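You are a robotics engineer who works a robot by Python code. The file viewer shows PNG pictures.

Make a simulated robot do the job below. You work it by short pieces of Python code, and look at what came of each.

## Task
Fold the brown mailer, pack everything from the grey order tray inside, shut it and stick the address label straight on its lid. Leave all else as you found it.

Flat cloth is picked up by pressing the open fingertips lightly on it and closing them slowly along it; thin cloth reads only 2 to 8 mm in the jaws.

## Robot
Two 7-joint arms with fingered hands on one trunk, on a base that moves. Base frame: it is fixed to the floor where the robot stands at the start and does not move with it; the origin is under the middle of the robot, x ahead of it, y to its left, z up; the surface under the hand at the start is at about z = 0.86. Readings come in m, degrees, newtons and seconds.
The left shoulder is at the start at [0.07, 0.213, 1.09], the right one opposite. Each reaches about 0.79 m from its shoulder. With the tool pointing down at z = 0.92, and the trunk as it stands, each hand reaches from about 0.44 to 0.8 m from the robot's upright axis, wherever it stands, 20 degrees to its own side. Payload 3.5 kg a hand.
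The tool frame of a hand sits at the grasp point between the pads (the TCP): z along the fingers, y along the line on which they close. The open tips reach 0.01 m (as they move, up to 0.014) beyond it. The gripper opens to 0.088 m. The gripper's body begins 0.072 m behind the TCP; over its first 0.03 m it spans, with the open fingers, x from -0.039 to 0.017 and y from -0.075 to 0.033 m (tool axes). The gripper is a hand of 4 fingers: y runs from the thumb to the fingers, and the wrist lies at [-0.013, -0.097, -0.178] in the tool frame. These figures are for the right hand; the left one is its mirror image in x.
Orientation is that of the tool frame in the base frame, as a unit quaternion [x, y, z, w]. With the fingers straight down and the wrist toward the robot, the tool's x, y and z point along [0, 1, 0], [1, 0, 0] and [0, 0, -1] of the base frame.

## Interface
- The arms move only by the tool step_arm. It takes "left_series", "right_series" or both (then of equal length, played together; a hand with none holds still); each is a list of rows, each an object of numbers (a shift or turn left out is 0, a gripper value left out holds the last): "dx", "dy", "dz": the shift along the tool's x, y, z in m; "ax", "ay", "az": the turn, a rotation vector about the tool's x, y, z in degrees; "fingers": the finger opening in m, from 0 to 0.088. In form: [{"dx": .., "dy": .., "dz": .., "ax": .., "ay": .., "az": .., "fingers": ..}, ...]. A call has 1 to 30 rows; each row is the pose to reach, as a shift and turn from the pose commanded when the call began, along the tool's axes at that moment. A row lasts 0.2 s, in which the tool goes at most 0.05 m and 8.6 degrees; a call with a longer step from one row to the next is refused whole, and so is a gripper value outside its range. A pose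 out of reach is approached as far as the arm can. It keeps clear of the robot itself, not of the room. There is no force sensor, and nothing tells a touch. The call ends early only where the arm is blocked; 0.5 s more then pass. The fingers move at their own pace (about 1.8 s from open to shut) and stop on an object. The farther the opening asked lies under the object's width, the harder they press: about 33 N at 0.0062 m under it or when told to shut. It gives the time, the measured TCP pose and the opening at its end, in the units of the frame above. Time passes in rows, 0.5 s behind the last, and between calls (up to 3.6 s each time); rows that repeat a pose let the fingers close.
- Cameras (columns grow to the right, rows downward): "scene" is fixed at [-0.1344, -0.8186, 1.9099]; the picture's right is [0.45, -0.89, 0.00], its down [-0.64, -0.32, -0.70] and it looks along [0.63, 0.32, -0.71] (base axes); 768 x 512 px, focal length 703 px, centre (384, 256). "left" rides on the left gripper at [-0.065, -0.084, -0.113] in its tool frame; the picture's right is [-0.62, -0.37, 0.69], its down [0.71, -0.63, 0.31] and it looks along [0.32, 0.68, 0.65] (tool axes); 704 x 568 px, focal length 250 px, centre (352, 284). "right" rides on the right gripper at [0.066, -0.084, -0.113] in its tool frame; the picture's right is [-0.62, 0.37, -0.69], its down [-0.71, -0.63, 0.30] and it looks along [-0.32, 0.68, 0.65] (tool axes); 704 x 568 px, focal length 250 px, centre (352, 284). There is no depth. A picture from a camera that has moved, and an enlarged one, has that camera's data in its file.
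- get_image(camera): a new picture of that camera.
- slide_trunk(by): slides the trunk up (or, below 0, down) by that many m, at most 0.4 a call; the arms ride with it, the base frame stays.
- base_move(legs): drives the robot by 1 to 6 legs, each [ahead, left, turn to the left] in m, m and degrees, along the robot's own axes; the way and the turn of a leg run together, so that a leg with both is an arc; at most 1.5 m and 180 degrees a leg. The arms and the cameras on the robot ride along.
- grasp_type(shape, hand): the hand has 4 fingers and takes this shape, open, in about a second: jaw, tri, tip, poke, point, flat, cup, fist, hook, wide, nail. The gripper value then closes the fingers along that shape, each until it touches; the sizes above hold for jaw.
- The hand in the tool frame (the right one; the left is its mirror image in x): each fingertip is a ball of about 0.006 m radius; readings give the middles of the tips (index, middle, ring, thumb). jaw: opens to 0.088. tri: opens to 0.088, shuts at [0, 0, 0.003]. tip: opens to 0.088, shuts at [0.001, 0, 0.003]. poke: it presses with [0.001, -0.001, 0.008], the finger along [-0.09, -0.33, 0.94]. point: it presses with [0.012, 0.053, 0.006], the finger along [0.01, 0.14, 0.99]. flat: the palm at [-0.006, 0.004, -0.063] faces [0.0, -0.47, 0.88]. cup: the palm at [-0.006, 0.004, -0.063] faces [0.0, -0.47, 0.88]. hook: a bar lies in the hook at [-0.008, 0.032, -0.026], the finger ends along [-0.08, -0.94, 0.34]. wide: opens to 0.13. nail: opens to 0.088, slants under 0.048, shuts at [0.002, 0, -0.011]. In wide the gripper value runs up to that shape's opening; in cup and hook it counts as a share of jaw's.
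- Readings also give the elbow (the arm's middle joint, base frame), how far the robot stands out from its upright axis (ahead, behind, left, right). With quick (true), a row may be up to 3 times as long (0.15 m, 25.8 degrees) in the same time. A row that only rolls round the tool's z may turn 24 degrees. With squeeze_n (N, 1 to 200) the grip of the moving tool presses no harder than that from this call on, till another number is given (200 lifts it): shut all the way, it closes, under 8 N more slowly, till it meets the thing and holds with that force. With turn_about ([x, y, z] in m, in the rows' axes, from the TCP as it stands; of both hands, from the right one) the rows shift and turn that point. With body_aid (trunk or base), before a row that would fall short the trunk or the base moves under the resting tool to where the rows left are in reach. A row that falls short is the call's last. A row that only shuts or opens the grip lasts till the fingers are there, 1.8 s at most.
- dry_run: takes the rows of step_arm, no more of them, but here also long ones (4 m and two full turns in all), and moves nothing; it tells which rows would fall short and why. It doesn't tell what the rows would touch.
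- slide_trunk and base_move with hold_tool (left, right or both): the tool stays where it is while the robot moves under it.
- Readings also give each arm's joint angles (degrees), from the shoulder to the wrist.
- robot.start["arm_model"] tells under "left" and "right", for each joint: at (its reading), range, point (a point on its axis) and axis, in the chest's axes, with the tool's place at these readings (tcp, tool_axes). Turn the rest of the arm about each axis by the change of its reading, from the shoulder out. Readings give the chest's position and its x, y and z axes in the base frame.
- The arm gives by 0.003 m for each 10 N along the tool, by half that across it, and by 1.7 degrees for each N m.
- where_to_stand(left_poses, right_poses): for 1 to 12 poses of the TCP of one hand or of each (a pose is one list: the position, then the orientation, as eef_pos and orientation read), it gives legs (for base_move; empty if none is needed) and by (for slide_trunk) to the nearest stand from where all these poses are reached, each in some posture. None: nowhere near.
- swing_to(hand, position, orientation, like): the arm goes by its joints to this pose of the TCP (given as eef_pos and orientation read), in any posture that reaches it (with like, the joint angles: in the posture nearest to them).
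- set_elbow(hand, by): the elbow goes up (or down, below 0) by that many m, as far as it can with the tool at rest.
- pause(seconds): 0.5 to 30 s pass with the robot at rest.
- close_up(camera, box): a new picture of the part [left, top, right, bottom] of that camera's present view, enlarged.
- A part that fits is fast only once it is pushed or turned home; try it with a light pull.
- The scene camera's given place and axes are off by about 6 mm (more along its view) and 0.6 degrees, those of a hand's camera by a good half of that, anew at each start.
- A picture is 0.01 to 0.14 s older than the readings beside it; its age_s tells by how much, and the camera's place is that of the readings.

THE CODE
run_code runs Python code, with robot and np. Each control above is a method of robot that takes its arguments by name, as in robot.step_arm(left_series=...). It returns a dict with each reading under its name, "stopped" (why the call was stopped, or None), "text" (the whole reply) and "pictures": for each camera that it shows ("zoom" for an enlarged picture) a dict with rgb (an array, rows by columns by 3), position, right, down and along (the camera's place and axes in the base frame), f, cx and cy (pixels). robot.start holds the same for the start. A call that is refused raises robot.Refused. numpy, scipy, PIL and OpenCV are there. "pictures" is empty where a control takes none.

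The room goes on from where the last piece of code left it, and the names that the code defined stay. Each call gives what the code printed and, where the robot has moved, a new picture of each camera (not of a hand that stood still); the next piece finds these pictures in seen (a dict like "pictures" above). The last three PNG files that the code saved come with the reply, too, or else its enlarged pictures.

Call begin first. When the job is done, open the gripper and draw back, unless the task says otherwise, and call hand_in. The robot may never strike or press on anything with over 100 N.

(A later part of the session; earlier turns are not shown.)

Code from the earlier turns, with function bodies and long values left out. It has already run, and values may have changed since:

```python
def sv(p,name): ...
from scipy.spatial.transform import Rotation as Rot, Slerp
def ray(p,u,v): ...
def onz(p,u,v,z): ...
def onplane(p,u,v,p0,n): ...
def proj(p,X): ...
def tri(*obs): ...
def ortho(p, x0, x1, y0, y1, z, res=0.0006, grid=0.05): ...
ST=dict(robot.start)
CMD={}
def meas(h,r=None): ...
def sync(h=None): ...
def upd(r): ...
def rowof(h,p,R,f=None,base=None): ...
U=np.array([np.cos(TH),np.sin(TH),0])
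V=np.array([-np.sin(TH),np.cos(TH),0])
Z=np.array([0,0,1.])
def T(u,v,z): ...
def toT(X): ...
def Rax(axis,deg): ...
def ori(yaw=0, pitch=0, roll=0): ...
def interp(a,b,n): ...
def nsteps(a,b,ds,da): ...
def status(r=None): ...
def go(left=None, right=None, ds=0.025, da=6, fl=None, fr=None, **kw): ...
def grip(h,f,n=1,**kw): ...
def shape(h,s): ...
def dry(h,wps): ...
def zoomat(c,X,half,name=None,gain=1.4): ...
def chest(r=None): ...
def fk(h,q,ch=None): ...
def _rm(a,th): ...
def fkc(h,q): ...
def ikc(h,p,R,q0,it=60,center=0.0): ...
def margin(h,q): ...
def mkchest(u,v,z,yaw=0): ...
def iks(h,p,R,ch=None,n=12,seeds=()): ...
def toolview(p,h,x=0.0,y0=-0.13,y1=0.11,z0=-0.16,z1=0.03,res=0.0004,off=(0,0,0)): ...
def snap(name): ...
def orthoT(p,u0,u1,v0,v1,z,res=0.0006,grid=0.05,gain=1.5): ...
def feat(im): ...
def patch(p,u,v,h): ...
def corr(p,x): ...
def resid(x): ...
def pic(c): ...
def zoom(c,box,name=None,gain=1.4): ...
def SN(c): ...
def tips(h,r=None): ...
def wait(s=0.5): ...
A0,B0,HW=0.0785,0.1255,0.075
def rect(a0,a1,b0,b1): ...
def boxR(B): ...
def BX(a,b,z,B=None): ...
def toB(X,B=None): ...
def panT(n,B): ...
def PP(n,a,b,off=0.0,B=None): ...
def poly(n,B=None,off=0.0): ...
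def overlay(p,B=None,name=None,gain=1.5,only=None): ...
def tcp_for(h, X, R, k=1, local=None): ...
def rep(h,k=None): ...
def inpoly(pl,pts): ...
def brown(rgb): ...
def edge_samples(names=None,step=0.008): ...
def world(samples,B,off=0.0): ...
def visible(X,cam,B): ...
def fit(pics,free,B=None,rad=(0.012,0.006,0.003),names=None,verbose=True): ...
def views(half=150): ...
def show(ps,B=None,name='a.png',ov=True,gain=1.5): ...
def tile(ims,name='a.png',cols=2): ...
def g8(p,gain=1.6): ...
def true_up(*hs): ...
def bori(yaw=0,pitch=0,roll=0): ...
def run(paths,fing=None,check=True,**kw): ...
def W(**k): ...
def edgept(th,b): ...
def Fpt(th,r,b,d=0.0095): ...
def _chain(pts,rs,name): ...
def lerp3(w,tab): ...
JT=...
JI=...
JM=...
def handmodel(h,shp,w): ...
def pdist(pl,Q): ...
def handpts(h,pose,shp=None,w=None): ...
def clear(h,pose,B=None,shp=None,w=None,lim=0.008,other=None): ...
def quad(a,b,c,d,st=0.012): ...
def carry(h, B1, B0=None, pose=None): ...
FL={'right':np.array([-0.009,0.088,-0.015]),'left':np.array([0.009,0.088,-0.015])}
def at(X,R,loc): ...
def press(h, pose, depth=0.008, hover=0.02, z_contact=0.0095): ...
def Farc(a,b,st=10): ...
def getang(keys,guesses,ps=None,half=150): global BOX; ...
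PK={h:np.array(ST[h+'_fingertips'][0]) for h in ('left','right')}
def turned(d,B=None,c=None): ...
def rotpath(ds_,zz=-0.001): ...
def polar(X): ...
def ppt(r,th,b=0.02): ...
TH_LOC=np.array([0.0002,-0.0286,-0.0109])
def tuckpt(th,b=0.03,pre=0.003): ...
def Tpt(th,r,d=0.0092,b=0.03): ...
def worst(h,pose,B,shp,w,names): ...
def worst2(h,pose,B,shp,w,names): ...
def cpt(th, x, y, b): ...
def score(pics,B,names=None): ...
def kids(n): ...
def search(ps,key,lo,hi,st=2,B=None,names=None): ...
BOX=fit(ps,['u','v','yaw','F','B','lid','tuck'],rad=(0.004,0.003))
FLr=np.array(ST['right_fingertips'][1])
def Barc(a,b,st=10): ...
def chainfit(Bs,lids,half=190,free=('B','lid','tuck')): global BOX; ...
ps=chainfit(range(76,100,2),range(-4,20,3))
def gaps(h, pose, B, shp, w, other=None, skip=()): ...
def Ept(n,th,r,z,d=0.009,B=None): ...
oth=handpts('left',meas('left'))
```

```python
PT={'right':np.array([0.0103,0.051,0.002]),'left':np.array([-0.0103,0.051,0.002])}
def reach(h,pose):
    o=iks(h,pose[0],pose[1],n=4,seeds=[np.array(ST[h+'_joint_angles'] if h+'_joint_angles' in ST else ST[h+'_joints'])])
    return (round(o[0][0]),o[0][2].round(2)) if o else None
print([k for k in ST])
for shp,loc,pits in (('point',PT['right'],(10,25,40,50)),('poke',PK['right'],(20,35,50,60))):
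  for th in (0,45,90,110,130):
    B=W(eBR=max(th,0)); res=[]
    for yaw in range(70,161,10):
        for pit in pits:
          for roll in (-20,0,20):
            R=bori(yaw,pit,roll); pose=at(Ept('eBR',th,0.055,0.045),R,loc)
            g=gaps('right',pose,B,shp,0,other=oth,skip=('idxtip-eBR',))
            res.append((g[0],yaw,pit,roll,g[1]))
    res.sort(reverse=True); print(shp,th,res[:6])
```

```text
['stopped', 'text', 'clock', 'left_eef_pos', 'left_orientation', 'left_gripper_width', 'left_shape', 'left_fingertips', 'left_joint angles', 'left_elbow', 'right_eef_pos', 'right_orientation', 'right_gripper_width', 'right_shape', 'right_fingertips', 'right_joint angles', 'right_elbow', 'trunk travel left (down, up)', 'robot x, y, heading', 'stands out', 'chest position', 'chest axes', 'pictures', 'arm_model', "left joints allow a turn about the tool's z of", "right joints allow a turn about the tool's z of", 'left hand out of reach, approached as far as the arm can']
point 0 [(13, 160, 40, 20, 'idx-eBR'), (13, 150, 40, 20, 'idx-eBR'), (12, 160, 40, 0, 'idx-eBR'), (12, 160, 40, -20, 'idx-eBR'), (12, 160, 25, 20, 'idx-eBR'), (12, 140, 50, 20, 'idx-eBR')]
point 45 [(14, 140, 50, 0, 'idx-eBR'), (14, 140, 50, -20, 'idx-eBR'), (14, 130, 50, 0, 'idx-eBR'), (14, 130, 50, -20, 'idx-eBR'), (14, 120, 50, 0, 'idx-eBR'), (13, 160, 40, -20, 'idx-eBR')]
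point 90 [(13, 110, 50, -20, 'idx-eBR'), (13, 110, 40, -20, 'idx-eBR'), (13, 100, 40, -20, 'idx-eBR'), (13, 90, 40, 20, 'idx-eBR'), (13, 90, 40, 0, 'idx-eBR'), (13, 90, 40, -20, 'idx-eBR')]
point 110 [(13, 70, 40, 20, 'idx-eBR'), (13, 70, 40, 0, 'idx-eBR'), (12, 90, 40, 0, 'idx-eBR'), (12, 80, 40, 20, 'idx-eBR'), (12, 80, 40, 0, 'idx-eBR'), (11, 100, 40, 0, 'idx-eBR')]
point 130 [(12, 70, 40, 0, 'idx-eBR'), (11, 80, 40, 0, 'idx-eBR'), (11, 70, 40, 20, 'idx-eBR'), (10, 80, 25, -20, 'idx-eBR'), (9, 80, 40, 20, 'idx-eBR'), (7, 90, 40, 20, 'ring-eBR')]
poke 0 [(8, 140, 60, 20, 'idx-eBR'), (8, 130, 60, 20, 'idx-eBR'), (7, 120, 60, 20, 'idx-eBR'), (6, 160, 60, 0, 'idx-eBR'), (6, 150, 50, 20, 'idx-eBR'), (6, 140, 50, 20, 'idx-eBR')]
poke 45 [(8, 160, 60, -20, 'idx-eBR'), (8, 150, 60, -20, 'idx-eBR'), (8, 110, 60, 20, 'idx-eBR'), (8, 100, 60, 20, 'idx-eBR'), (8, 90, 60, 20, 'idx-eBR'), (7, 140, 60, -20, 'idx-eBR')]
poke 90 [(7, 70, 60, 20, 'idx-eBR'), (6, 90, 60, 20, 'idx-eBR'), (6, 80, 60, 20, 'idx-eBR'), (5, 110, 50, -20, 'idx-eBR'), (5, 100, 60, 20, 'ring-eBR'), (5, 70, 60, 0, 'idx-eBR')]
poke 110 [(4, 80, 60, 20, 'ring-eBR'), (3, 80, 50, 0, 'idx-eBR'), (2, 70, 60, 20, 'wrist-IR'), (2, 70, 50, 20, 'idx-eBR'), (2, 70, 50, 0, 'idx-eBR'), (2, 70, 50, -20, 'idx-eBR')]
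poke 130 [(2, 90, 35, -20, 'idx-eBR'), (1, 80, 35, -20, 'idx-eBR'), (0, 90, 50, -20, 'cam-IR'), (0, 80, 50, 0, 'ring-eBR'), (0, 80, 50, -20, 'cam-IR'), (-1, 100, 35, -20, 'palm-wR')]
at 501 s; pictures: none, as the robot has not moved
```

```python
def chat(du=0,dv=0,dz=0,dyaw=0):
    cp,cR=chest(); x,y,hd=ST['robot x, y, heading']; c=np.array([x,y,0]); Q=Rax(Z,dyaw)
    return c+Q.apply(cp-c)+U*du+V*dv+Z*dz, Q*cR
def reach(h,pose,ch=None,n=3):
    o=iks(h,pose[0],pose[1],ch=ch,n=n,seeds=[np.array(ST[h+'_joint angles'])])
    return (round(o[0][0]),o[0][2].round(2).tolist()) if o else None
EB=[(-12,150),(45,120),(90,95),(130,80)]
for du,dv in ((0,0),(-0.08,0.03),(-0.15,0.05)):
    ch=chat(du,dv); print(du,dv,'holder',reach('left',meas('left'),ch))
    for th,yaw in EB:
        for pit in (25,35):
            print('   ',th,pit,reach('right',at(Ept('eBR',th,0.055,0.045),bori(yaw,pit),PT['right']),ch))
print(ST['robot x, y, heading'],ST['stands out'],ST['trunk travel left (down, up)'])
```

```text
0 0 holder (33, [0.45, 0.22, 1.31])
    -12 25 (20, [0.49, -0.41, 1.21])
    -12 35 (25, [0.48, -0.43, 1.15])
    45 25 (23, [0.5, -0.32, 1.14])
    45 35 (11, [0.17, -0.32, 0.9])
    90 25 (13, [0.46, -0.26, 1.05])
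    90 35 (10, [0.46, -0.24, 1.06])
    130 25 (5, [0.42, -0.22, 1.02])
    130 35 (5, [0.44, -0.22, 1.04])
-0.08 0.03 holder (41, [0.39, 0.22, 1.29])
    -12 25 (33, [0.41, -0.39, 1.23])
    -12 35 (38, [0.4, -0.41, 1.18])
    45 25 (29, [0.4, -0.37, 1.1])
    45 35 (21, [0.42, -0.28, 1.16])
    90 25 (21, [0.39, -0.26, 1.06])
    90 35 (18, [0.4, -0.25, 1.1])
    130 25 (14, [0.38, -0.23, 1.05])
    130 35 (11, [0.38, -0.21, 1.07])
-0.15 0.05 holder (59, [0.31, 0.31, 1.23])
    -12 25 (44, [0.34, -0.37, 1.22])
    -12 35 (44, [0.34, -0.38, 1.18])
    45 25 (34, [0.35, -0.32, 1.2])
    45 35 (42, [0.32, -0.37, 1.08])
    90 25 (28, [0.33, -0.28, 1.07])
    90 35 (20, [0.34, -0.24, 1.12])
    130 25 (17, [0.32, -0.22, 1.07])
    130 35 (11, [0.32, -0.19, 1.09])
[0.124, -0.1393, -8.9] [0.502, 0.265, 0.452, 0.296] [-0.76, 0.08]
at 501 s; pictures: none, as the robot has not moved
```

```python
go(right=(CMD['right'][0]+boxR(BOX).apply([0.04,-0.02,0.04]),None))
l0=CMD['left']; m0=meas('left')
r=upd(robot.base_move(legs=[[-0.10,0.02,0]],hold_tool='left')); print(r['stopped'],r['robot x, y, heading'])
sync('right'); print((meas('left')[0]-m0[0])*1000)
shape('right','point'); sync('right'); status(); print(ST['text'][:600])
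```

```text
None [0.0211, -0.105, -8.7]
[-0.5  0.1  0.5]
L T [0.5637 0.1389 0.871 ] err [ 3.1 -3.3  9.4] deg 2.4 w 0.062 q [112.8, 14.6, -18.0, 86.2, -51.0, -11.3, -64.2] elb [0.38 0.2  1.28]
R T [ 0.4772 -0.1331  0.927 ] err [0. 0. 0.] deg 0.0 w 0.0003 q [124.3, 13.7, 20.6, 109.5, -15.9, -12.7, -80.7] elb [ 0.37 -0.37  1.34]
clock: 505.9
left_eef_pos: [0.5781, 0.053, 0.871]
left_orientation: [0.985, 0.17, 0.01, 0.018]
left_gripper_width: 0.062
left_shape: jaw
left_fingertips: [[-0.0047, 0.0366, 0.0037], [0.0095, 0.0387, 0.0035], [0.0222, 0.0373, 0.0002], [-0.0002, -0.0369, 0.0028]]
left_joint angles: [112.8, 14.6, -18.0, 86.2, -51.0, -11.3, -64.2]
left_elbow: [0.4092, 0.1385, 1.2805]
right_eef_pos: [0.4519, -0.203, 0.927]
right_orientation: [0.121, 0.992, 0.027, 0.003]
right_gripper_width: 0.0003
right_shape: point
right_fingertips: [[0.0113, 0.0532, 0.0017], [-0.0077, -0.0052, -0.0438], [-0.0213, -0.0089, -0.0468
at 506 s; pictures: scene, right, left
```

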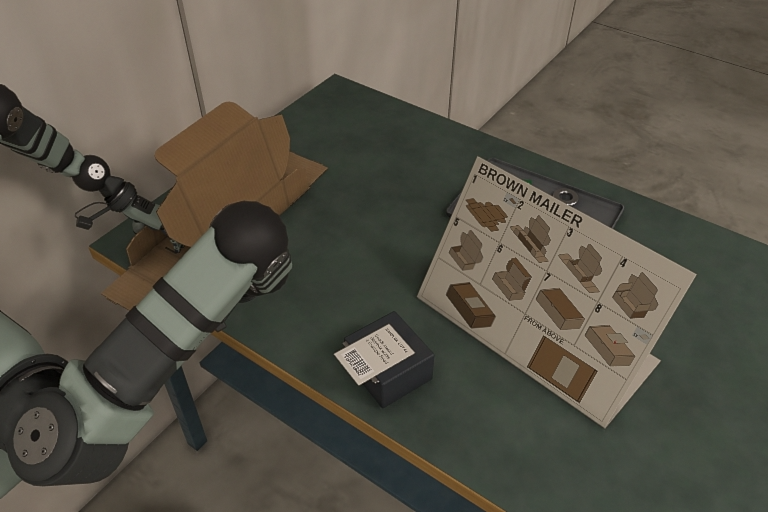

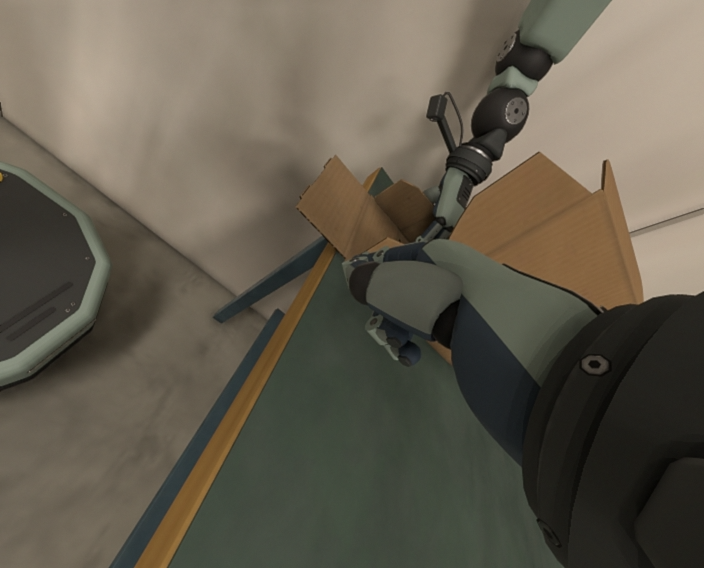

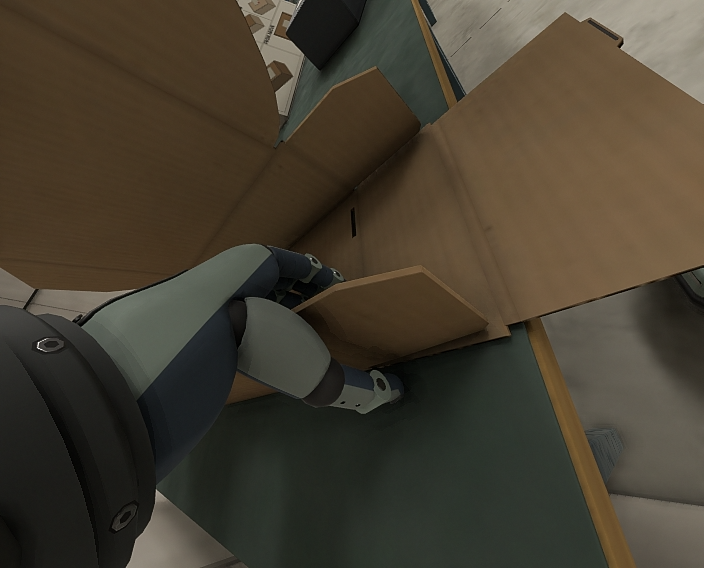

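```python
ps=views(190); BOX=fit(ps,['u','v','yaw','B','lid','tuck','F'],rad=(0.006,0.004,0.003))
def ear_pose(n,h,th,yaws,pit=28,roll=0,r=0.055,z=0.045):
    yaw=np.interp(th,[y[0] for y in yaws],[y[1] for y in yaws])
    return at(Ept(n,th,r,z),bori(yaw,pit,roll),PT[h])
EB=[(-15,150),(45,122),(90,98),(135,82)]
oth=handpts('left',meas('left'))
for th in range(-15,136,15): print(th,gaps('right',ear_pose('eBR','right',th,EB),W(eBR=max(th,0)),'point',0,other=oth,skip=('idxtip-eBR',)))
go(right=ear_pose('eBR','right',-15,EB)); true_up('right')
go(right=[ear_pose('eBR','right',th,EB) for th in range(0,91,15)],ds=0.01); wait(); rep('right')
ps=views(190); print(search(ps,'eBR',50,120,2)); BOX['eBR']=search(ps,'eBR',50,120,2)[0]; show(ps)
```

```text
{'u': 0.692, 'v': 0.0853, 'yaw': -87.1, 'B': 97.1, 'lid': 7.0, 'tuck': 56.4, 'F': 95.6} n 563 med mm 0.73
-15 (25, 'idx-eBR')
0 (10, 'idx-eBR')
15 (11, 'idx-eBR')
30 (11, 'idx-eBR')
45 (12, 'idx-eBR')
60 (11, 'idx-eBR')
75 (11, 'idx-eBR')
90 (11, 'idx-eBR')
105 (10, 'idx-eBR')
120 (2, 'palm-wR')
135 (-5, 'palm-wR')
r cmd [0.5197 0.0416 0.8774] err [ 0.7 -1.8  6.7] idx [0.5681 0.0638 0.9173] mid [0.4945 0.0265 0.9231] thumb [0.5289 0.0552 0.9174] w 0.0003
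(114.0, [(1.4, 114.0), (1.1, 112.0), (0.5, 116.0)])
at 513 s; pictures: scene, right, a.png
```

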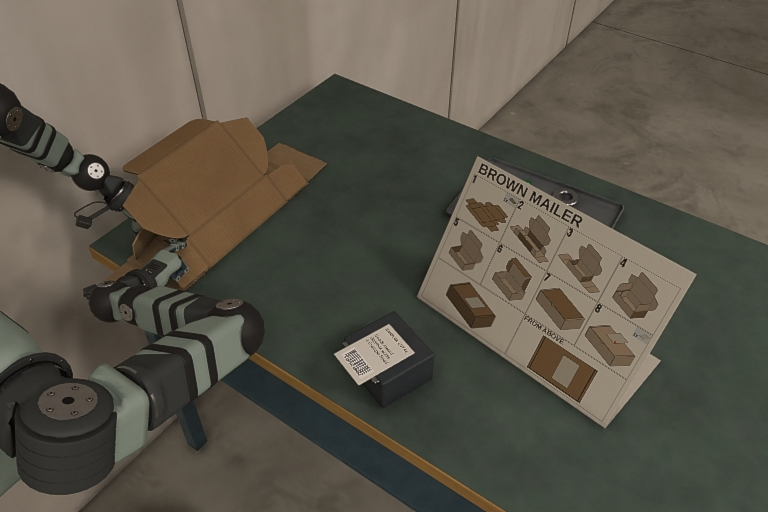

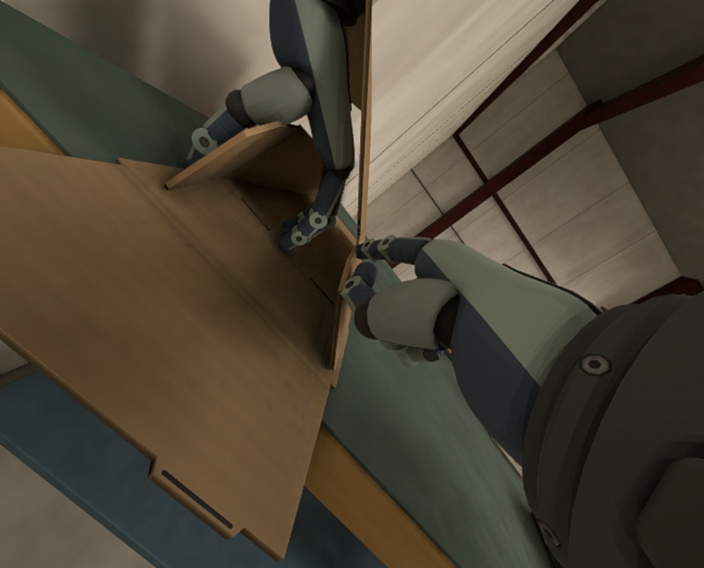

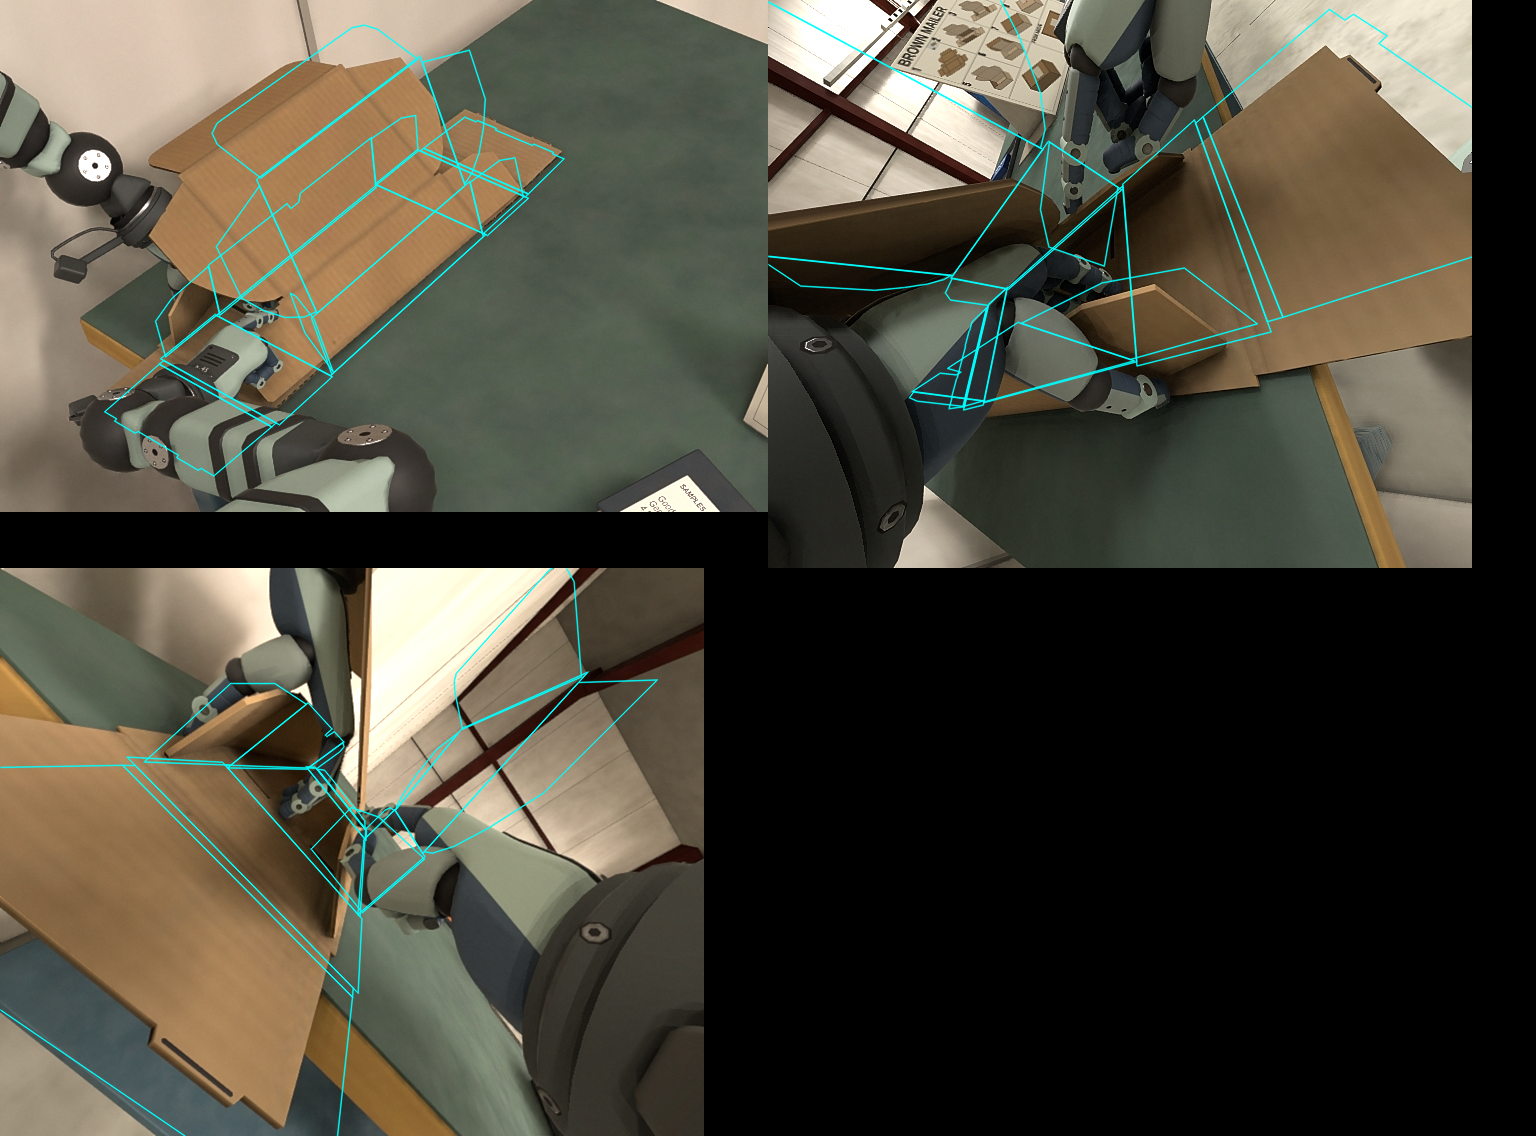

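```python
go(right=[ear_pose('eBR','right',th,EB) for th in range(75,-16,-15)],ds=0.01)
go(right=(CMD['right'][0]+boxR(BOX).apply([0.03,-0.02,0.02]),None)); wait(); rep('right'); rep('left')
BOX['eBR']=0
ps=views(190)
best=max((score(ps,W(yaw=y,u=0.692+du,v=0.0853+dv),['base','SR','IR','SL','IL']),y,du,dv) for y in (-91,-89,-87,-85,-83) for du in (-0.004,0,0.004,0.008) for dv in (0,0.004,0.008,0.012,0.016)); print(best)
BOX.update(yaw=best[1],u=0.692+best[2],v=0.0853+best[3])
best=max((score(ps,W(B=b,lid=l),['B','eBL','lid','wL','wR','tuck']),b,l) for b in range(85,120,2) for l in range(-4,20,3)); print(best); BOX.update(B=best[1],lid=best[2])
BOX['eBR']=search(ps,'eBR',-10,60,2)[0];BOX['eFR']=search(ps,'eFR',-10,60,2)[0]
BOX=fit(ps,['u','v','yaw','B','lid','tuck','F','eBR','eFR'],rad=(0.008,0.004,0.003)); show(ps)
```

```text
r cmd [ 0.4931 -0.0943  0.9069] err [2.8 2.5 0. ] idx [ 0.5065 -0.0449  0.9314] mid [ 0.4904 -0.1199  0.9463] thumb [ 0.4881 -0.0743  0.9387] w 0.0003
l cmd [0.5606 0.1421 0.8615] err [ 3.8 -1.7 11.2] idx [0.5773 0.1056 0.8706] mid [0.5895 0.1124 0.8708] thumb [0.5464 0.1723 0.8686] w 0.0614
(174.0, -87, 0.008, 0.016)
(162.4, 103, 11)
{'u': 0.7033, 'v': 0.0976, 'yaw': -88.0, 'B': 107.4, 'lid': 6.4, 'tuck': 55.0, 'F': 97.3, 'eBR': 3.1, 'eFR': 12.8} n 715 med mm 0.55
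at 518 s; pictures: scene, right, a.png
```

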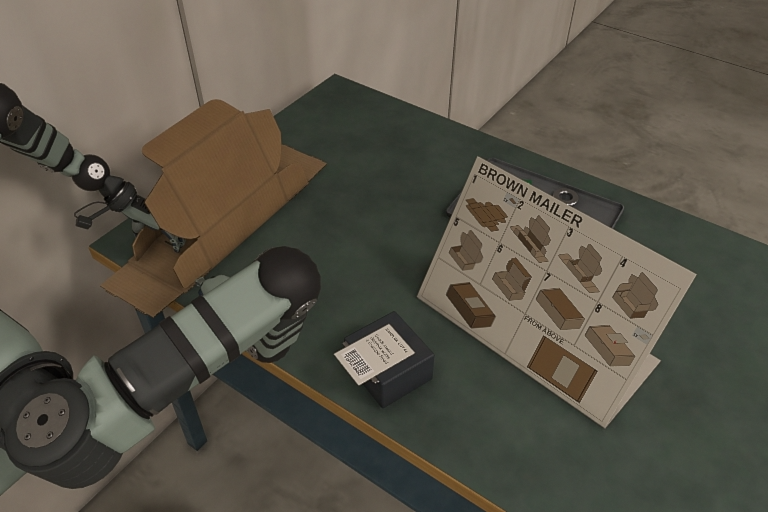

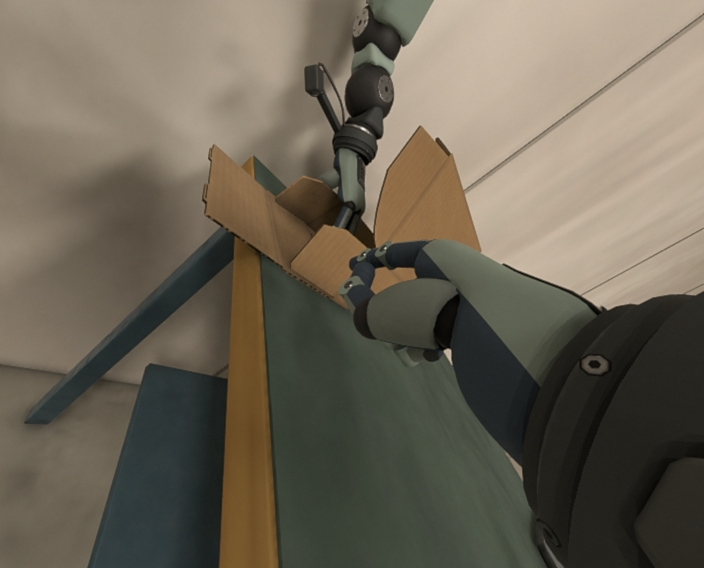

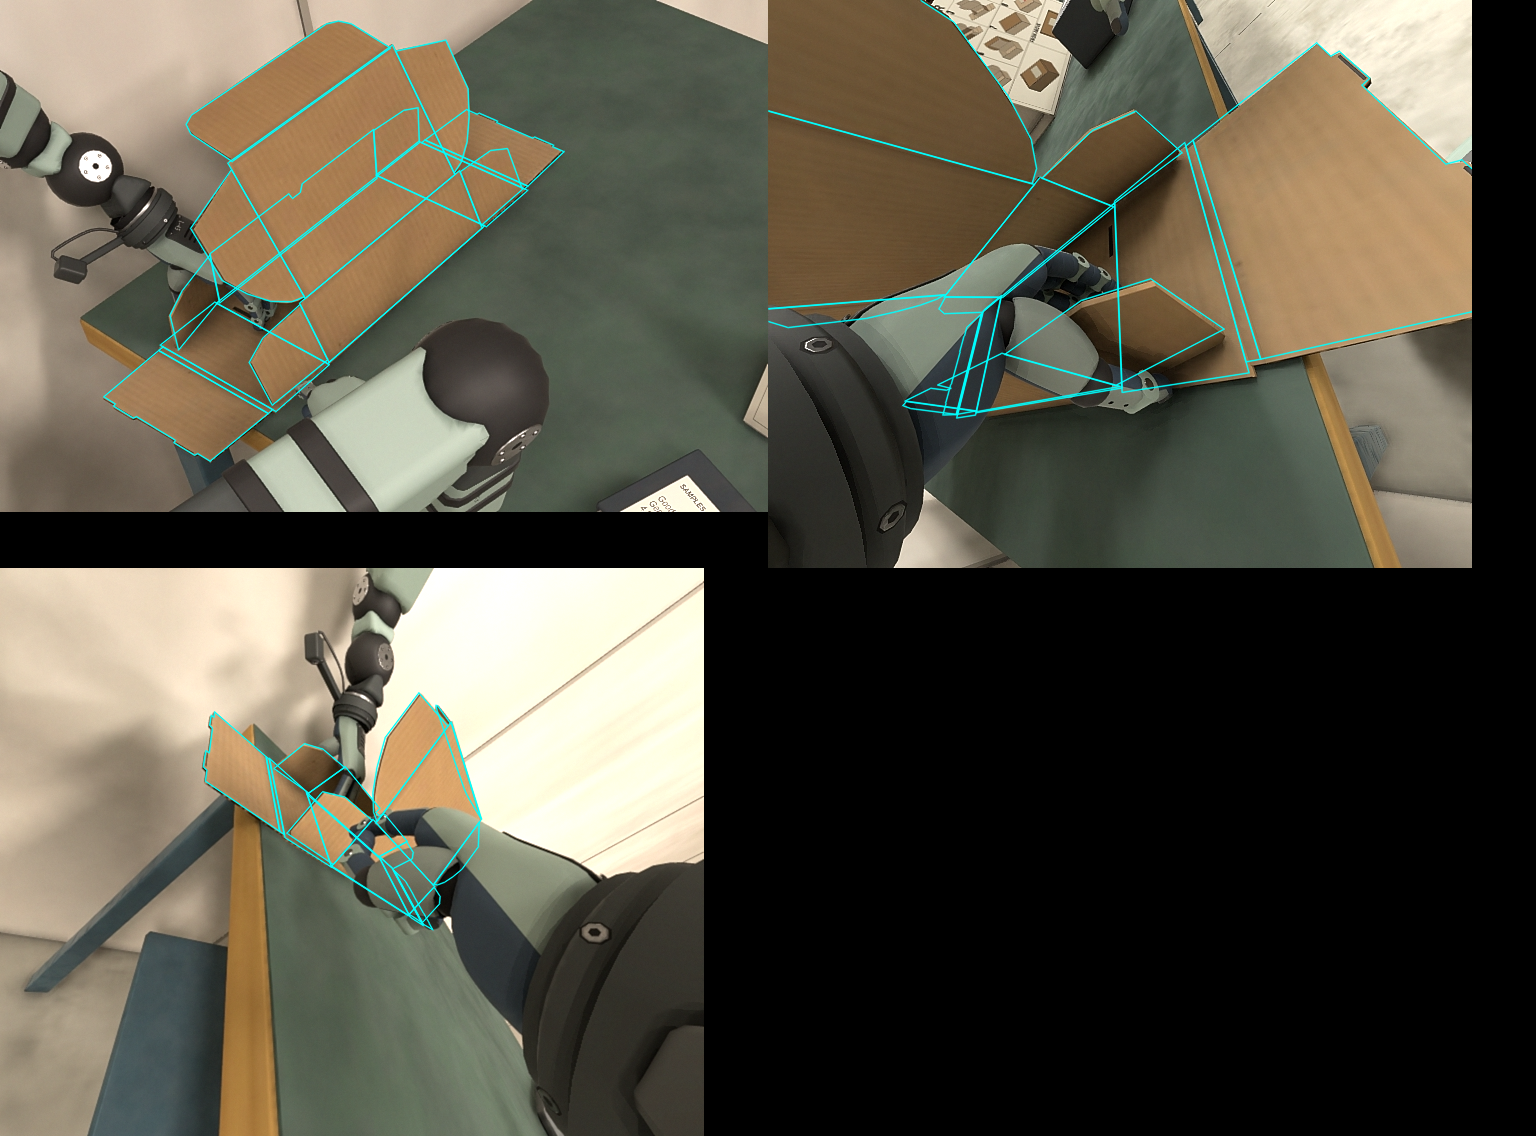

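```python
def side_R(psi,down=0,sw=0):
    # right hand from the near side: z along +b, y toward -a raised by psi; 'down' tips z downward in the lid plane, sw yaws about vertical
    y=np.array([-np.cos(np.radians(psi)),0,np.sin(np.radians(psi))]); z=np.array([0,1.,0]); x=np.cross(y,z)
    return boxR(BOX)*Rax(Z,sw)*Rax([1,0,0],-down)*Rot.from_matrix(np.c_[x,y,z])
def fork(Bv,lv,tw,r=0.085,b=-0.128,down=0):
    B=W(B=Bv,lid=lv); R=side_R(tw+90-(Bv+lv),down)
    return at(PP('wR',0.1535+r,b,-0.0015,B),R,np.array([-0.0115,0,0.001]))
oth=handpts('left',meas('left'))
for Bv,lv,tw in ((107,6,0),(107,6,50),(95,-15,50),(80,-30,50),(70,-35,50),(85,-50,50)):
    ps_=fork(Bv,lv,tw); print(Bv,lv,tw,reach('right',ps_),clear('right',ps_,W(B=Bv,lid=lv),'jaw',0.04,lim=0.006,other=oth))
print(JT,JI,JM)
```

```text
107 6 0 (29, [0.38, -0.32, 1.08]) {}
107 6 50 (21, [0.27, -0.28, 0.96]) {'thumbtip-wR': 0, 'ring-wR': 4, 'thumbbase-wR': -1, 'thumb-wR': 3, 'ringtip-wR': 0}
95 -15 50 None {'thumbtip-wR': 0, 'ring-wR': 4, 'thumbbase-wR': -1, 'thumb-wR': 3, 'ringtip-wR': 0}
80 -30 50 (6, [0.25, -0.25, 0.95]) {'thumbtip-wR': 0, 'ring-wR': 4, 'thumbbase-wR': -1, 'thumb-wR': 3, 'ringtip-wR': 0}
70 -35 50 (6, [0.22, -0.22, 0.94]) {'thumbtip-wR': 0, 'ring-wR': 4, 'thumbbase-wR': -1, 'thumb-wR': 3, 'ringtip-wR': 0}
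85 -50 50 (5, [0.22, -0.21, 0.95]) {'thumbtip-wR': 0, 'ring-wR': 4, 'thumbbase-wR': -1, 'thumb-wR': 3, 'ringtip-wR': 0}
{0: [(-0.023, -0.042), (-0.015, -0.015), (-0.006, 0.003)], 0.03: [(-0.032, -0.044), (-0.0296, -0.015), (-0.0205, 0.003)], 0.088: [(-0.035, -0.044), (-0.0455, -0.0175), (-0.05, 0.001)]} {0: [(0.0125, -0.031), (0.0075, -0.011), (0.005, 0.004)], 0.03: [(0.032, -0.03), (0.027, -0.0096), (0.021, 0.0036)], 0.088: [(0.037, -0.032), (0.0445, -0.012), (0.049, 0.002)]} {0: [(0.027, -0.026), (0.0145, -0.0055), (0.005, 0.002)], 0.03: [(0.0424, -0.0296), (0.033, -0.006), (0.021, 0.0034)], 0.088: [(0.053, -0.036), (0.055, -0.012), (0.05, 0.003)]}
at 518 s; pictures: none, as the robot has not moved
```

```python
shape('right','jaw'); sync('right'); grip('right',0.05); 
def pullp(Bv,lv,r=0.10,b=-0.128,down=15,psi=None,fy=0.031):
    B=W(B=Bv,lid=lv); R=side_R(90-(Bv+lv) if psi is None else psi,down)
    return at(PP('wR',0.1535+r,b,0.006,B),R,np.array([-0.009,fy,0.003]))
p1=pullp(BOX['B']+6,BOX['lid'],psi=-10)
p0=(p1[0]-p1[1].apply([0,0,0.08]),p1[1])
for p in (p0,p1): print(reach('right',p),clear('right',p,BOX,'jaw',0.05,lim=0.012,other=oth))
for k in (1,): 
    for q in interp(CMD['right'],p0,6): print(gaps('right',q,BOX,'jaw',0.05,other=oth),end=' ')
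print(dry('right',[p0,p1,pullp(90,0),pullp(70,-5)]))
```

```text
(21, [0.4, -0.28, 1.25]) {}
(23, [0.36, -0.32, 1.04]) {'ring-wR': 9, 'palm-wR': 8}
(30, '') (30, '') (30, '') (22, 'midtip-wR') (15, 'ringtip-wR') (22, 'ringtip-wR') every row is in reach
at 521 s; pictures: scene, right
```

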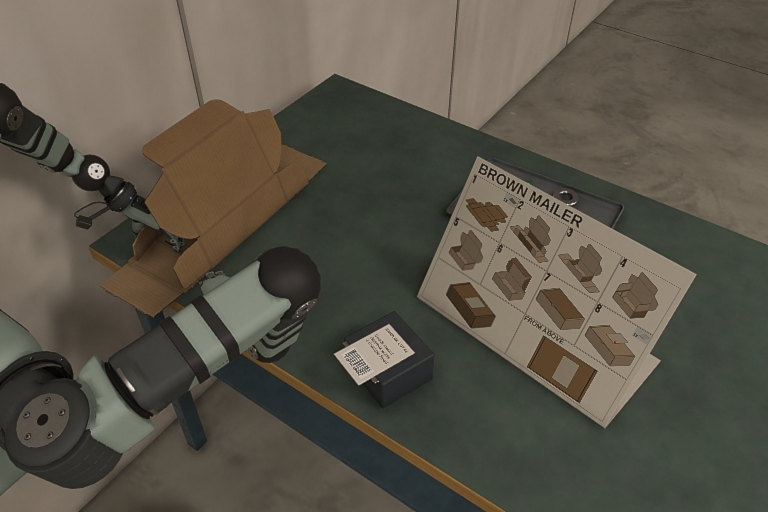

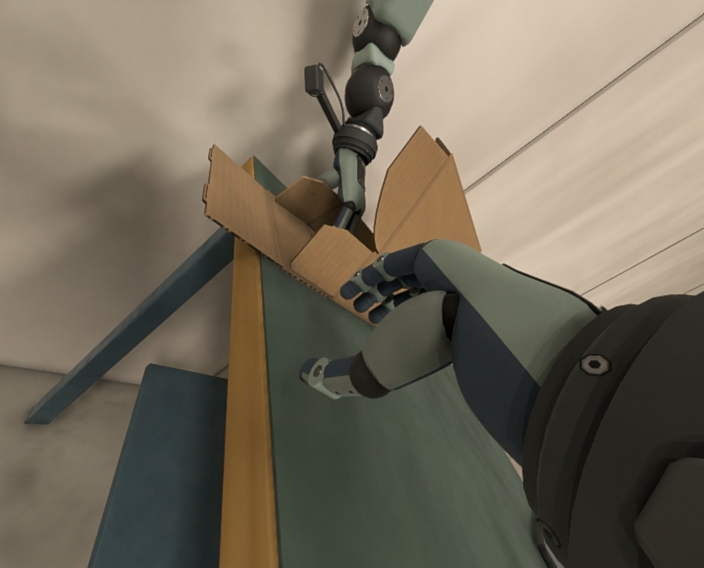

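```python
go(right=[(CMD['right'][0]-U*0.03+Z*0.04,None),p0]); true_up('right'); go(right=p1,ds=0.015); wait()
go(right=[pullp(100,3,psi=-5),pullp(90,0),pullp(80,-5)],ds=0.012); wait(); rep('right')
ps=chainfit(range(60,100,3),range(-25,15,3)); show(ps)
```

```text
r cmd [ 0.5731 -0.0451  1.0187] err [ 0.2 -0.9  3.2] idx [ 0.5768 -0.0163  1.0236] mid [ 0.5795 -0.0184  1.038 ] thumb [ 0.5743 -0.076   1.0136] w 0.0496
{'B': 73.2, 'lid': 7.0, 'tuck': 53.4} n 633 med mm 0.72
at 531 s; pictures: scene, right, a.png
```

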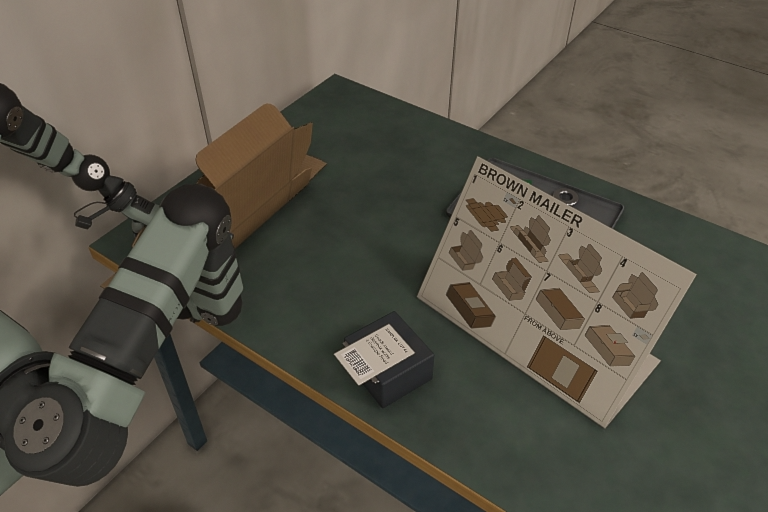

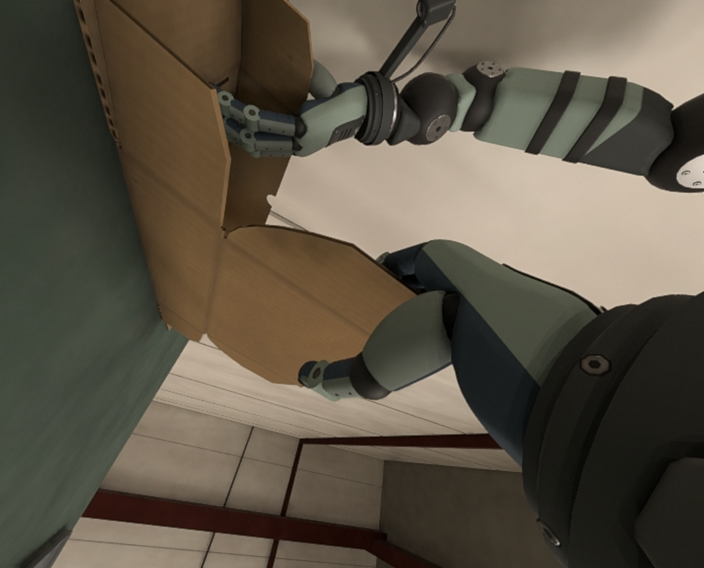

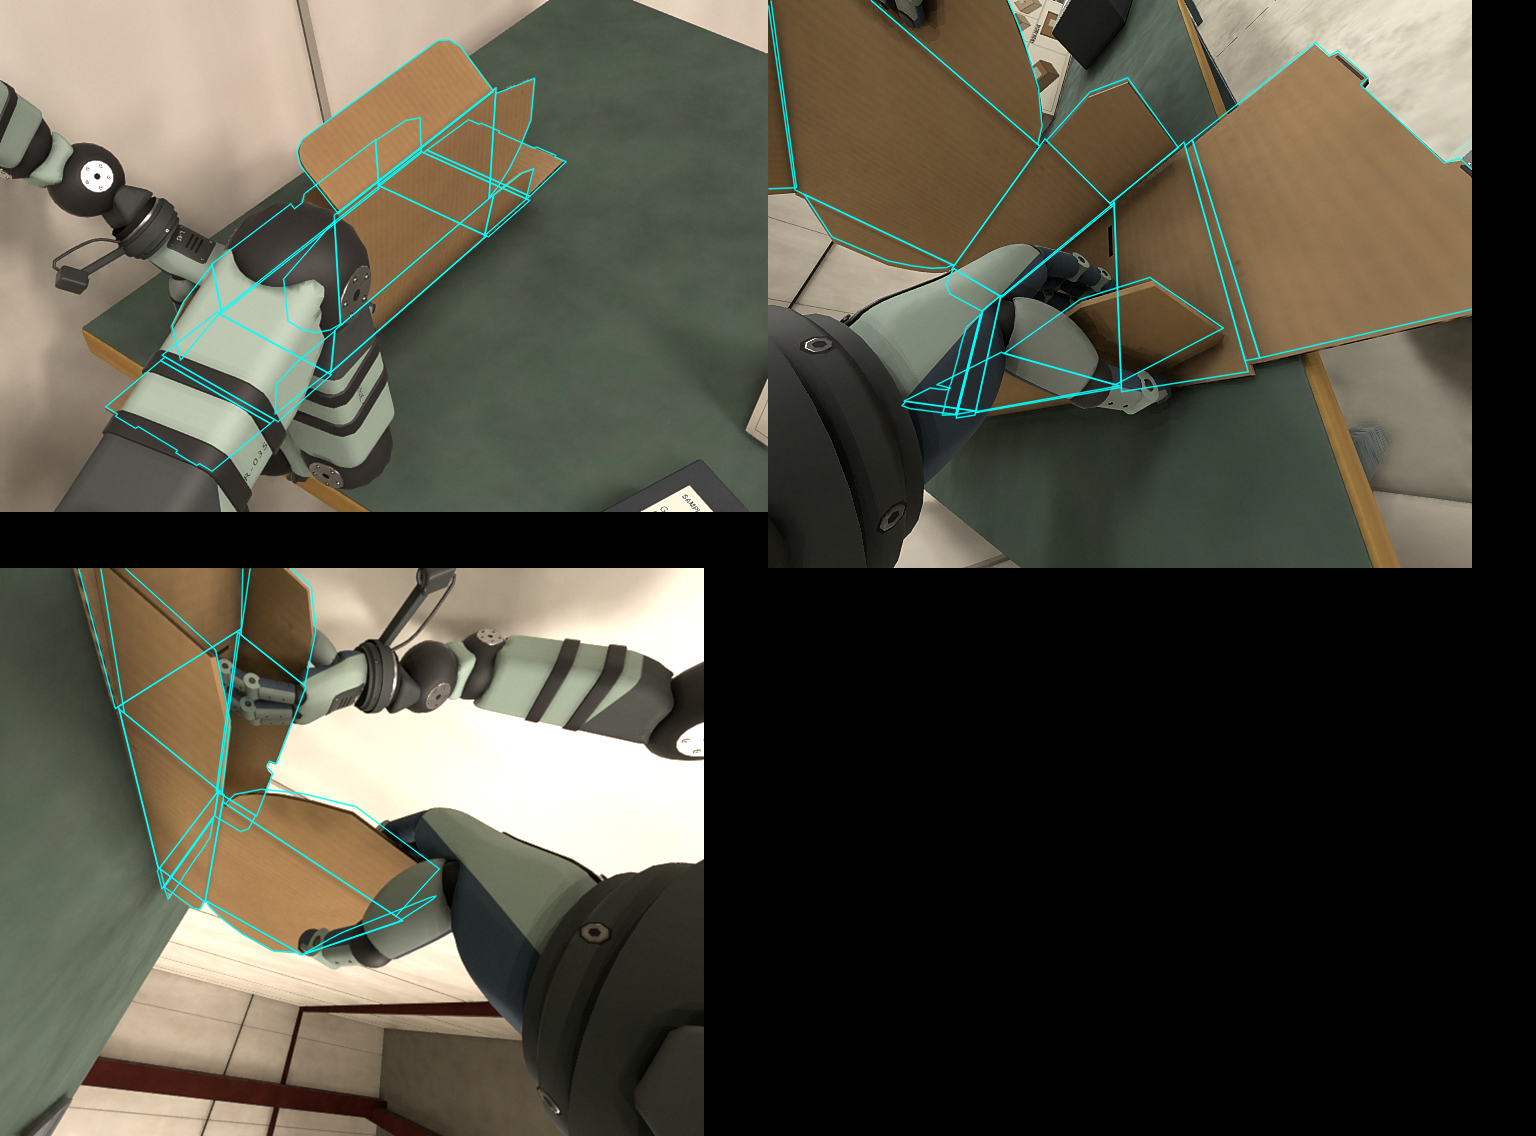

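```python
go(right=[pullp(90,0),pullp(100,3,psi=-5),pullp(104,6,psi=-10)],ds=0.012); wait(); rep('right')
ps=chainfit(range(75,110,3),range(-5,15,3)); show(ps)
```

```text
r cmd [0.5735 0.0416 1.0234] err [-0.   0.6  3.3] idx [0.5737 0.0701 1.016 ] mid [0.5762 0.0744 1.03  ] thumb [0.5779 0.0117 1.0314] w 0.0496
{'B': 89.7, 'lid': 5.1, 'tuck': 55.4} n 696 med mm 0.64
at 534 s; pictures: scene, right, left, a.png
```

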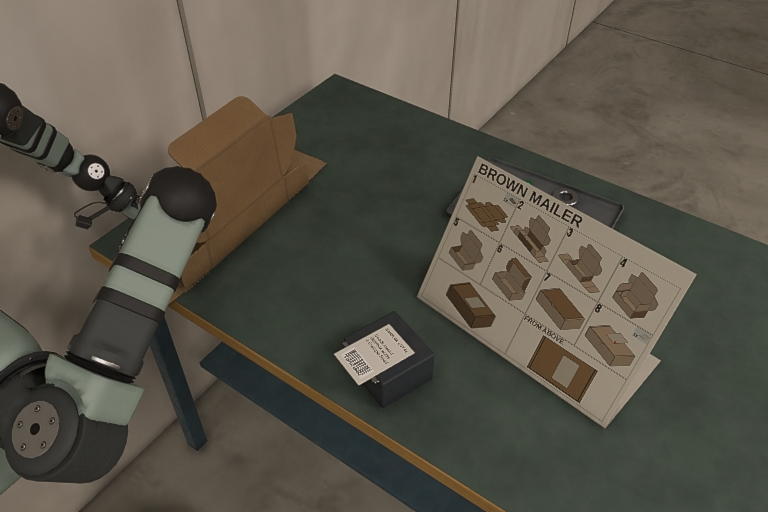

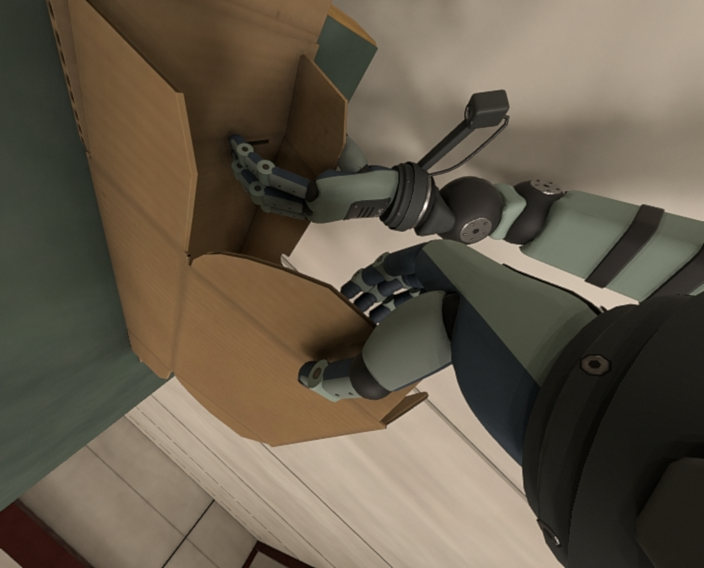

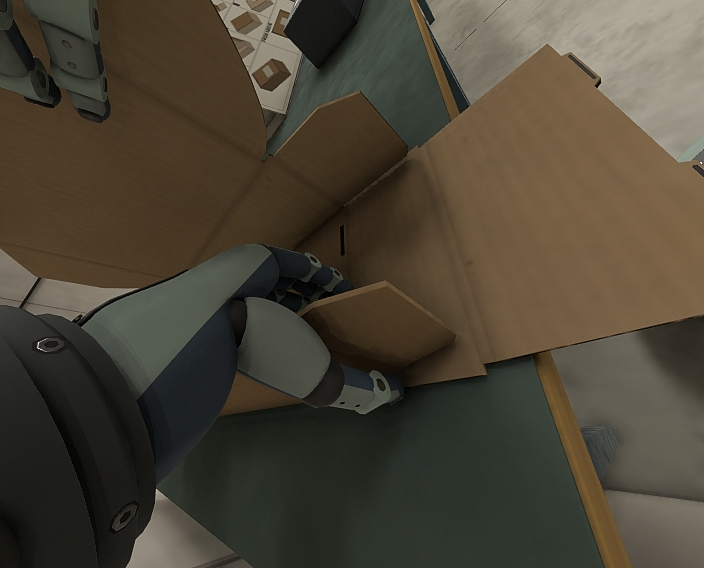

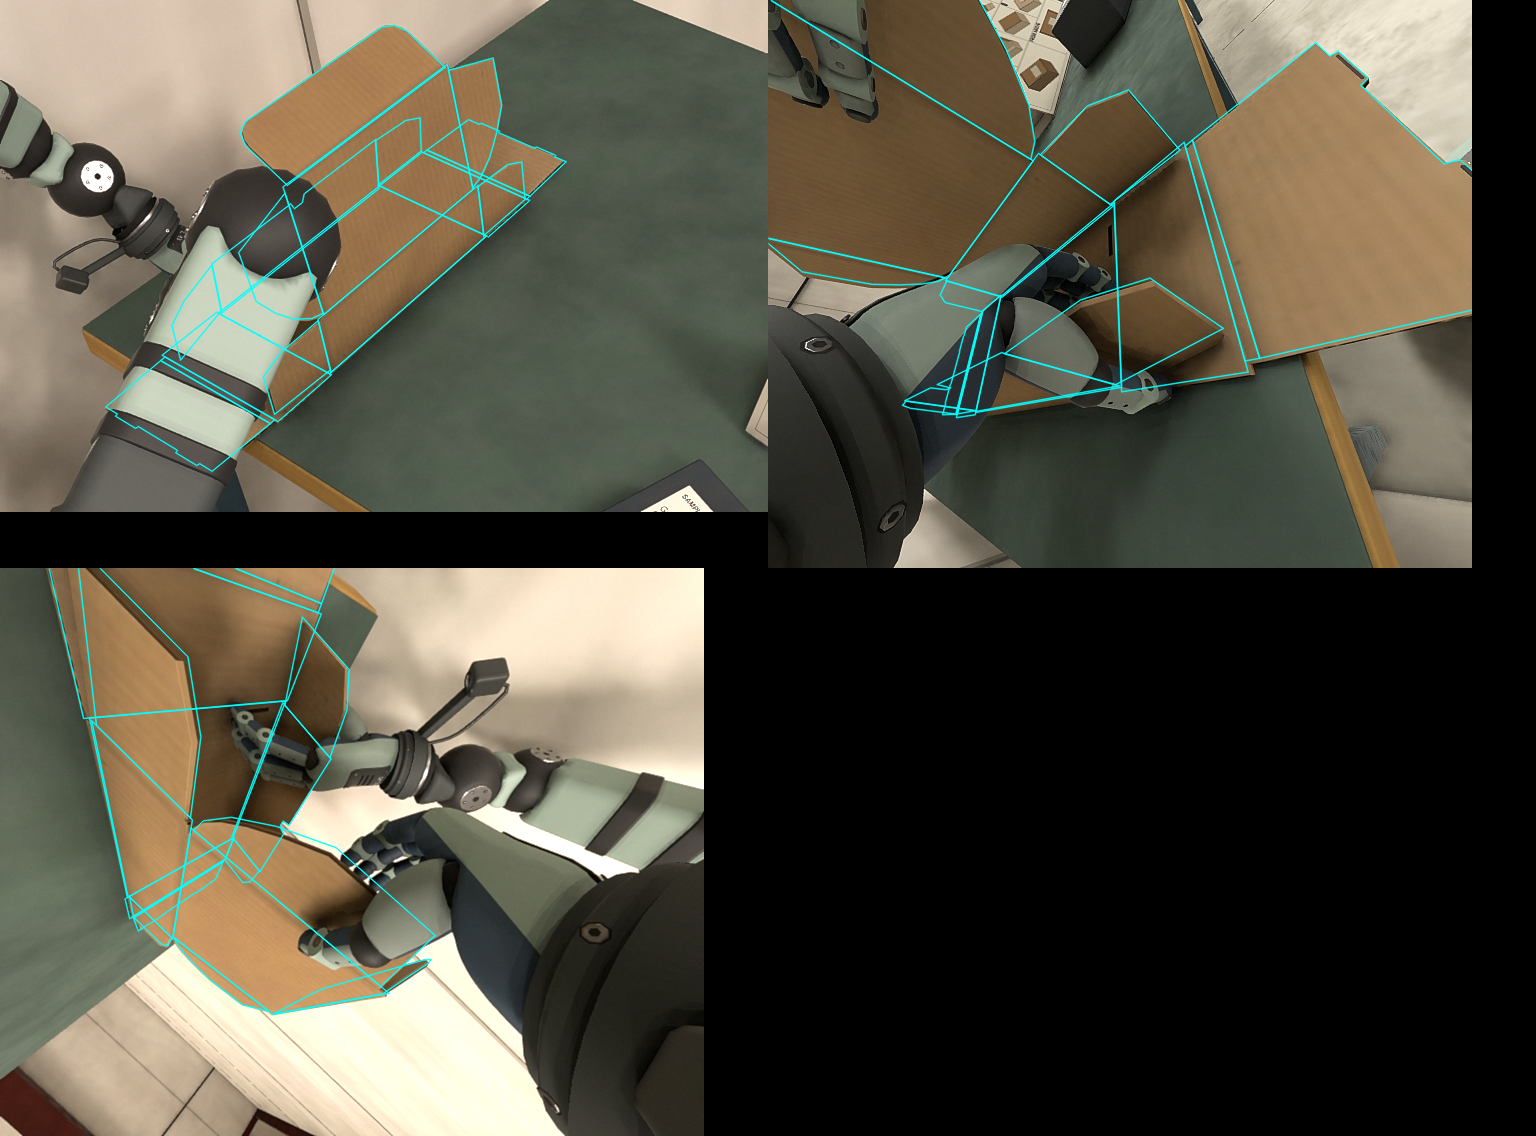

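```python
for down in (10,20,30):
    wp=[fork(90,5,0,r=0.08,down=down),fork(90,5,25,r=0.08,down=down),fork(95,-15,25,r=0.08,down=down),fork(97,-30,25,r=0.08,down=down),fork(100,-45,25,r=0.08,down=down),fork(100,-55,25,r=0.08,down=down)]
    print(down,robot.dry_run(right_series=[rowof('right',*w) for w in wp])['text'][:300])
    print([reach('right',w) for w in wp[2:]])
    print(clear('right',wp[1],W(B=90,lid=5),'jaw',0.015,lim=0.005,other=oth),clear('right',wp[4],W(B=100,lid=-45),'jaw',0.015,lim=0.005,other=oth))
```

```text
10 right hand would fall short: row 3, 4, 5, 6 (row 3: joint 5, 7 at its end (1 is at the shoulder); short by 0.004 m and 4.0 degrees; another posture of the arm reaches the last pose; with body_aid the robot looks for a place from which the rows are in reach)
right fingertips at the last pose, as now 
[(22, [0.3, -0.34, 0.97]), (2, [0.38, -0.19, 1.22]), (17, [0.21, -0.29, 0.92]), (2, [0.38, -0.19, 1.2])]
{'ringtip-wR': -1, 'thumbtip-wR': 0} {'ringtip-wR': -1, 'thumbtip-wR': 0, 'thumbbase-wR': 1}
20 right hand would fall short: row 5, 6 (row 5: joint 5, 7 at its end (1 is at the shoulder); short by 0.012 m and 12.0 degrees; another posture of the arm reaches the last pose; with body_aid the robot looks for a place from which the rows are in reach)
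right fingertips at the last pose, as now bent 
[(12, [0.4, -0.24, 1.22]), None, (9, [0.39, -0.22, 1.22]), (12, [0.2, -0.28, 0.92])]
{'ringtip-lid': 5, 'ringtip-wR': -1, 'thumbtip-wR': 0, 'palm-wR': 3} {'ringtip-lid': 4, 'thumbtip-wR': -1, 'midtip-wR': 5, 'thumbbase-wR': -3, 'thumb-wR': 2, 'ringtip-wR': -1}
30 every row is in reach
right fingertips at the last pose, as now bent (base frame): [[0.586, -0.092, 1.012], [0.586, -0.105, 1.018], [0.585, -0.118, 1.024], [0.553, -0.115, 0.964]]
[(20, [0.28, -0.32, 0.96]), (14, [0.39, -0.25, 1.27]), (13, [0.39, -0.24, 1.25]), (11, [0.39, -0.24, 1.24])]
{'ringtip-lid': 3, 'ringtip-wR': 0, 'thumbtip-wR': 0, 'palm-wR': 3} {'ringtip-lid': 2, 'thumbtip-wR': -1, 'midtip-wR': 4, 'thumbbase-wR': -8, 'thumb-wR': -3, 'ringtip-wR': -2}
at 534 s; pictures: scene
```

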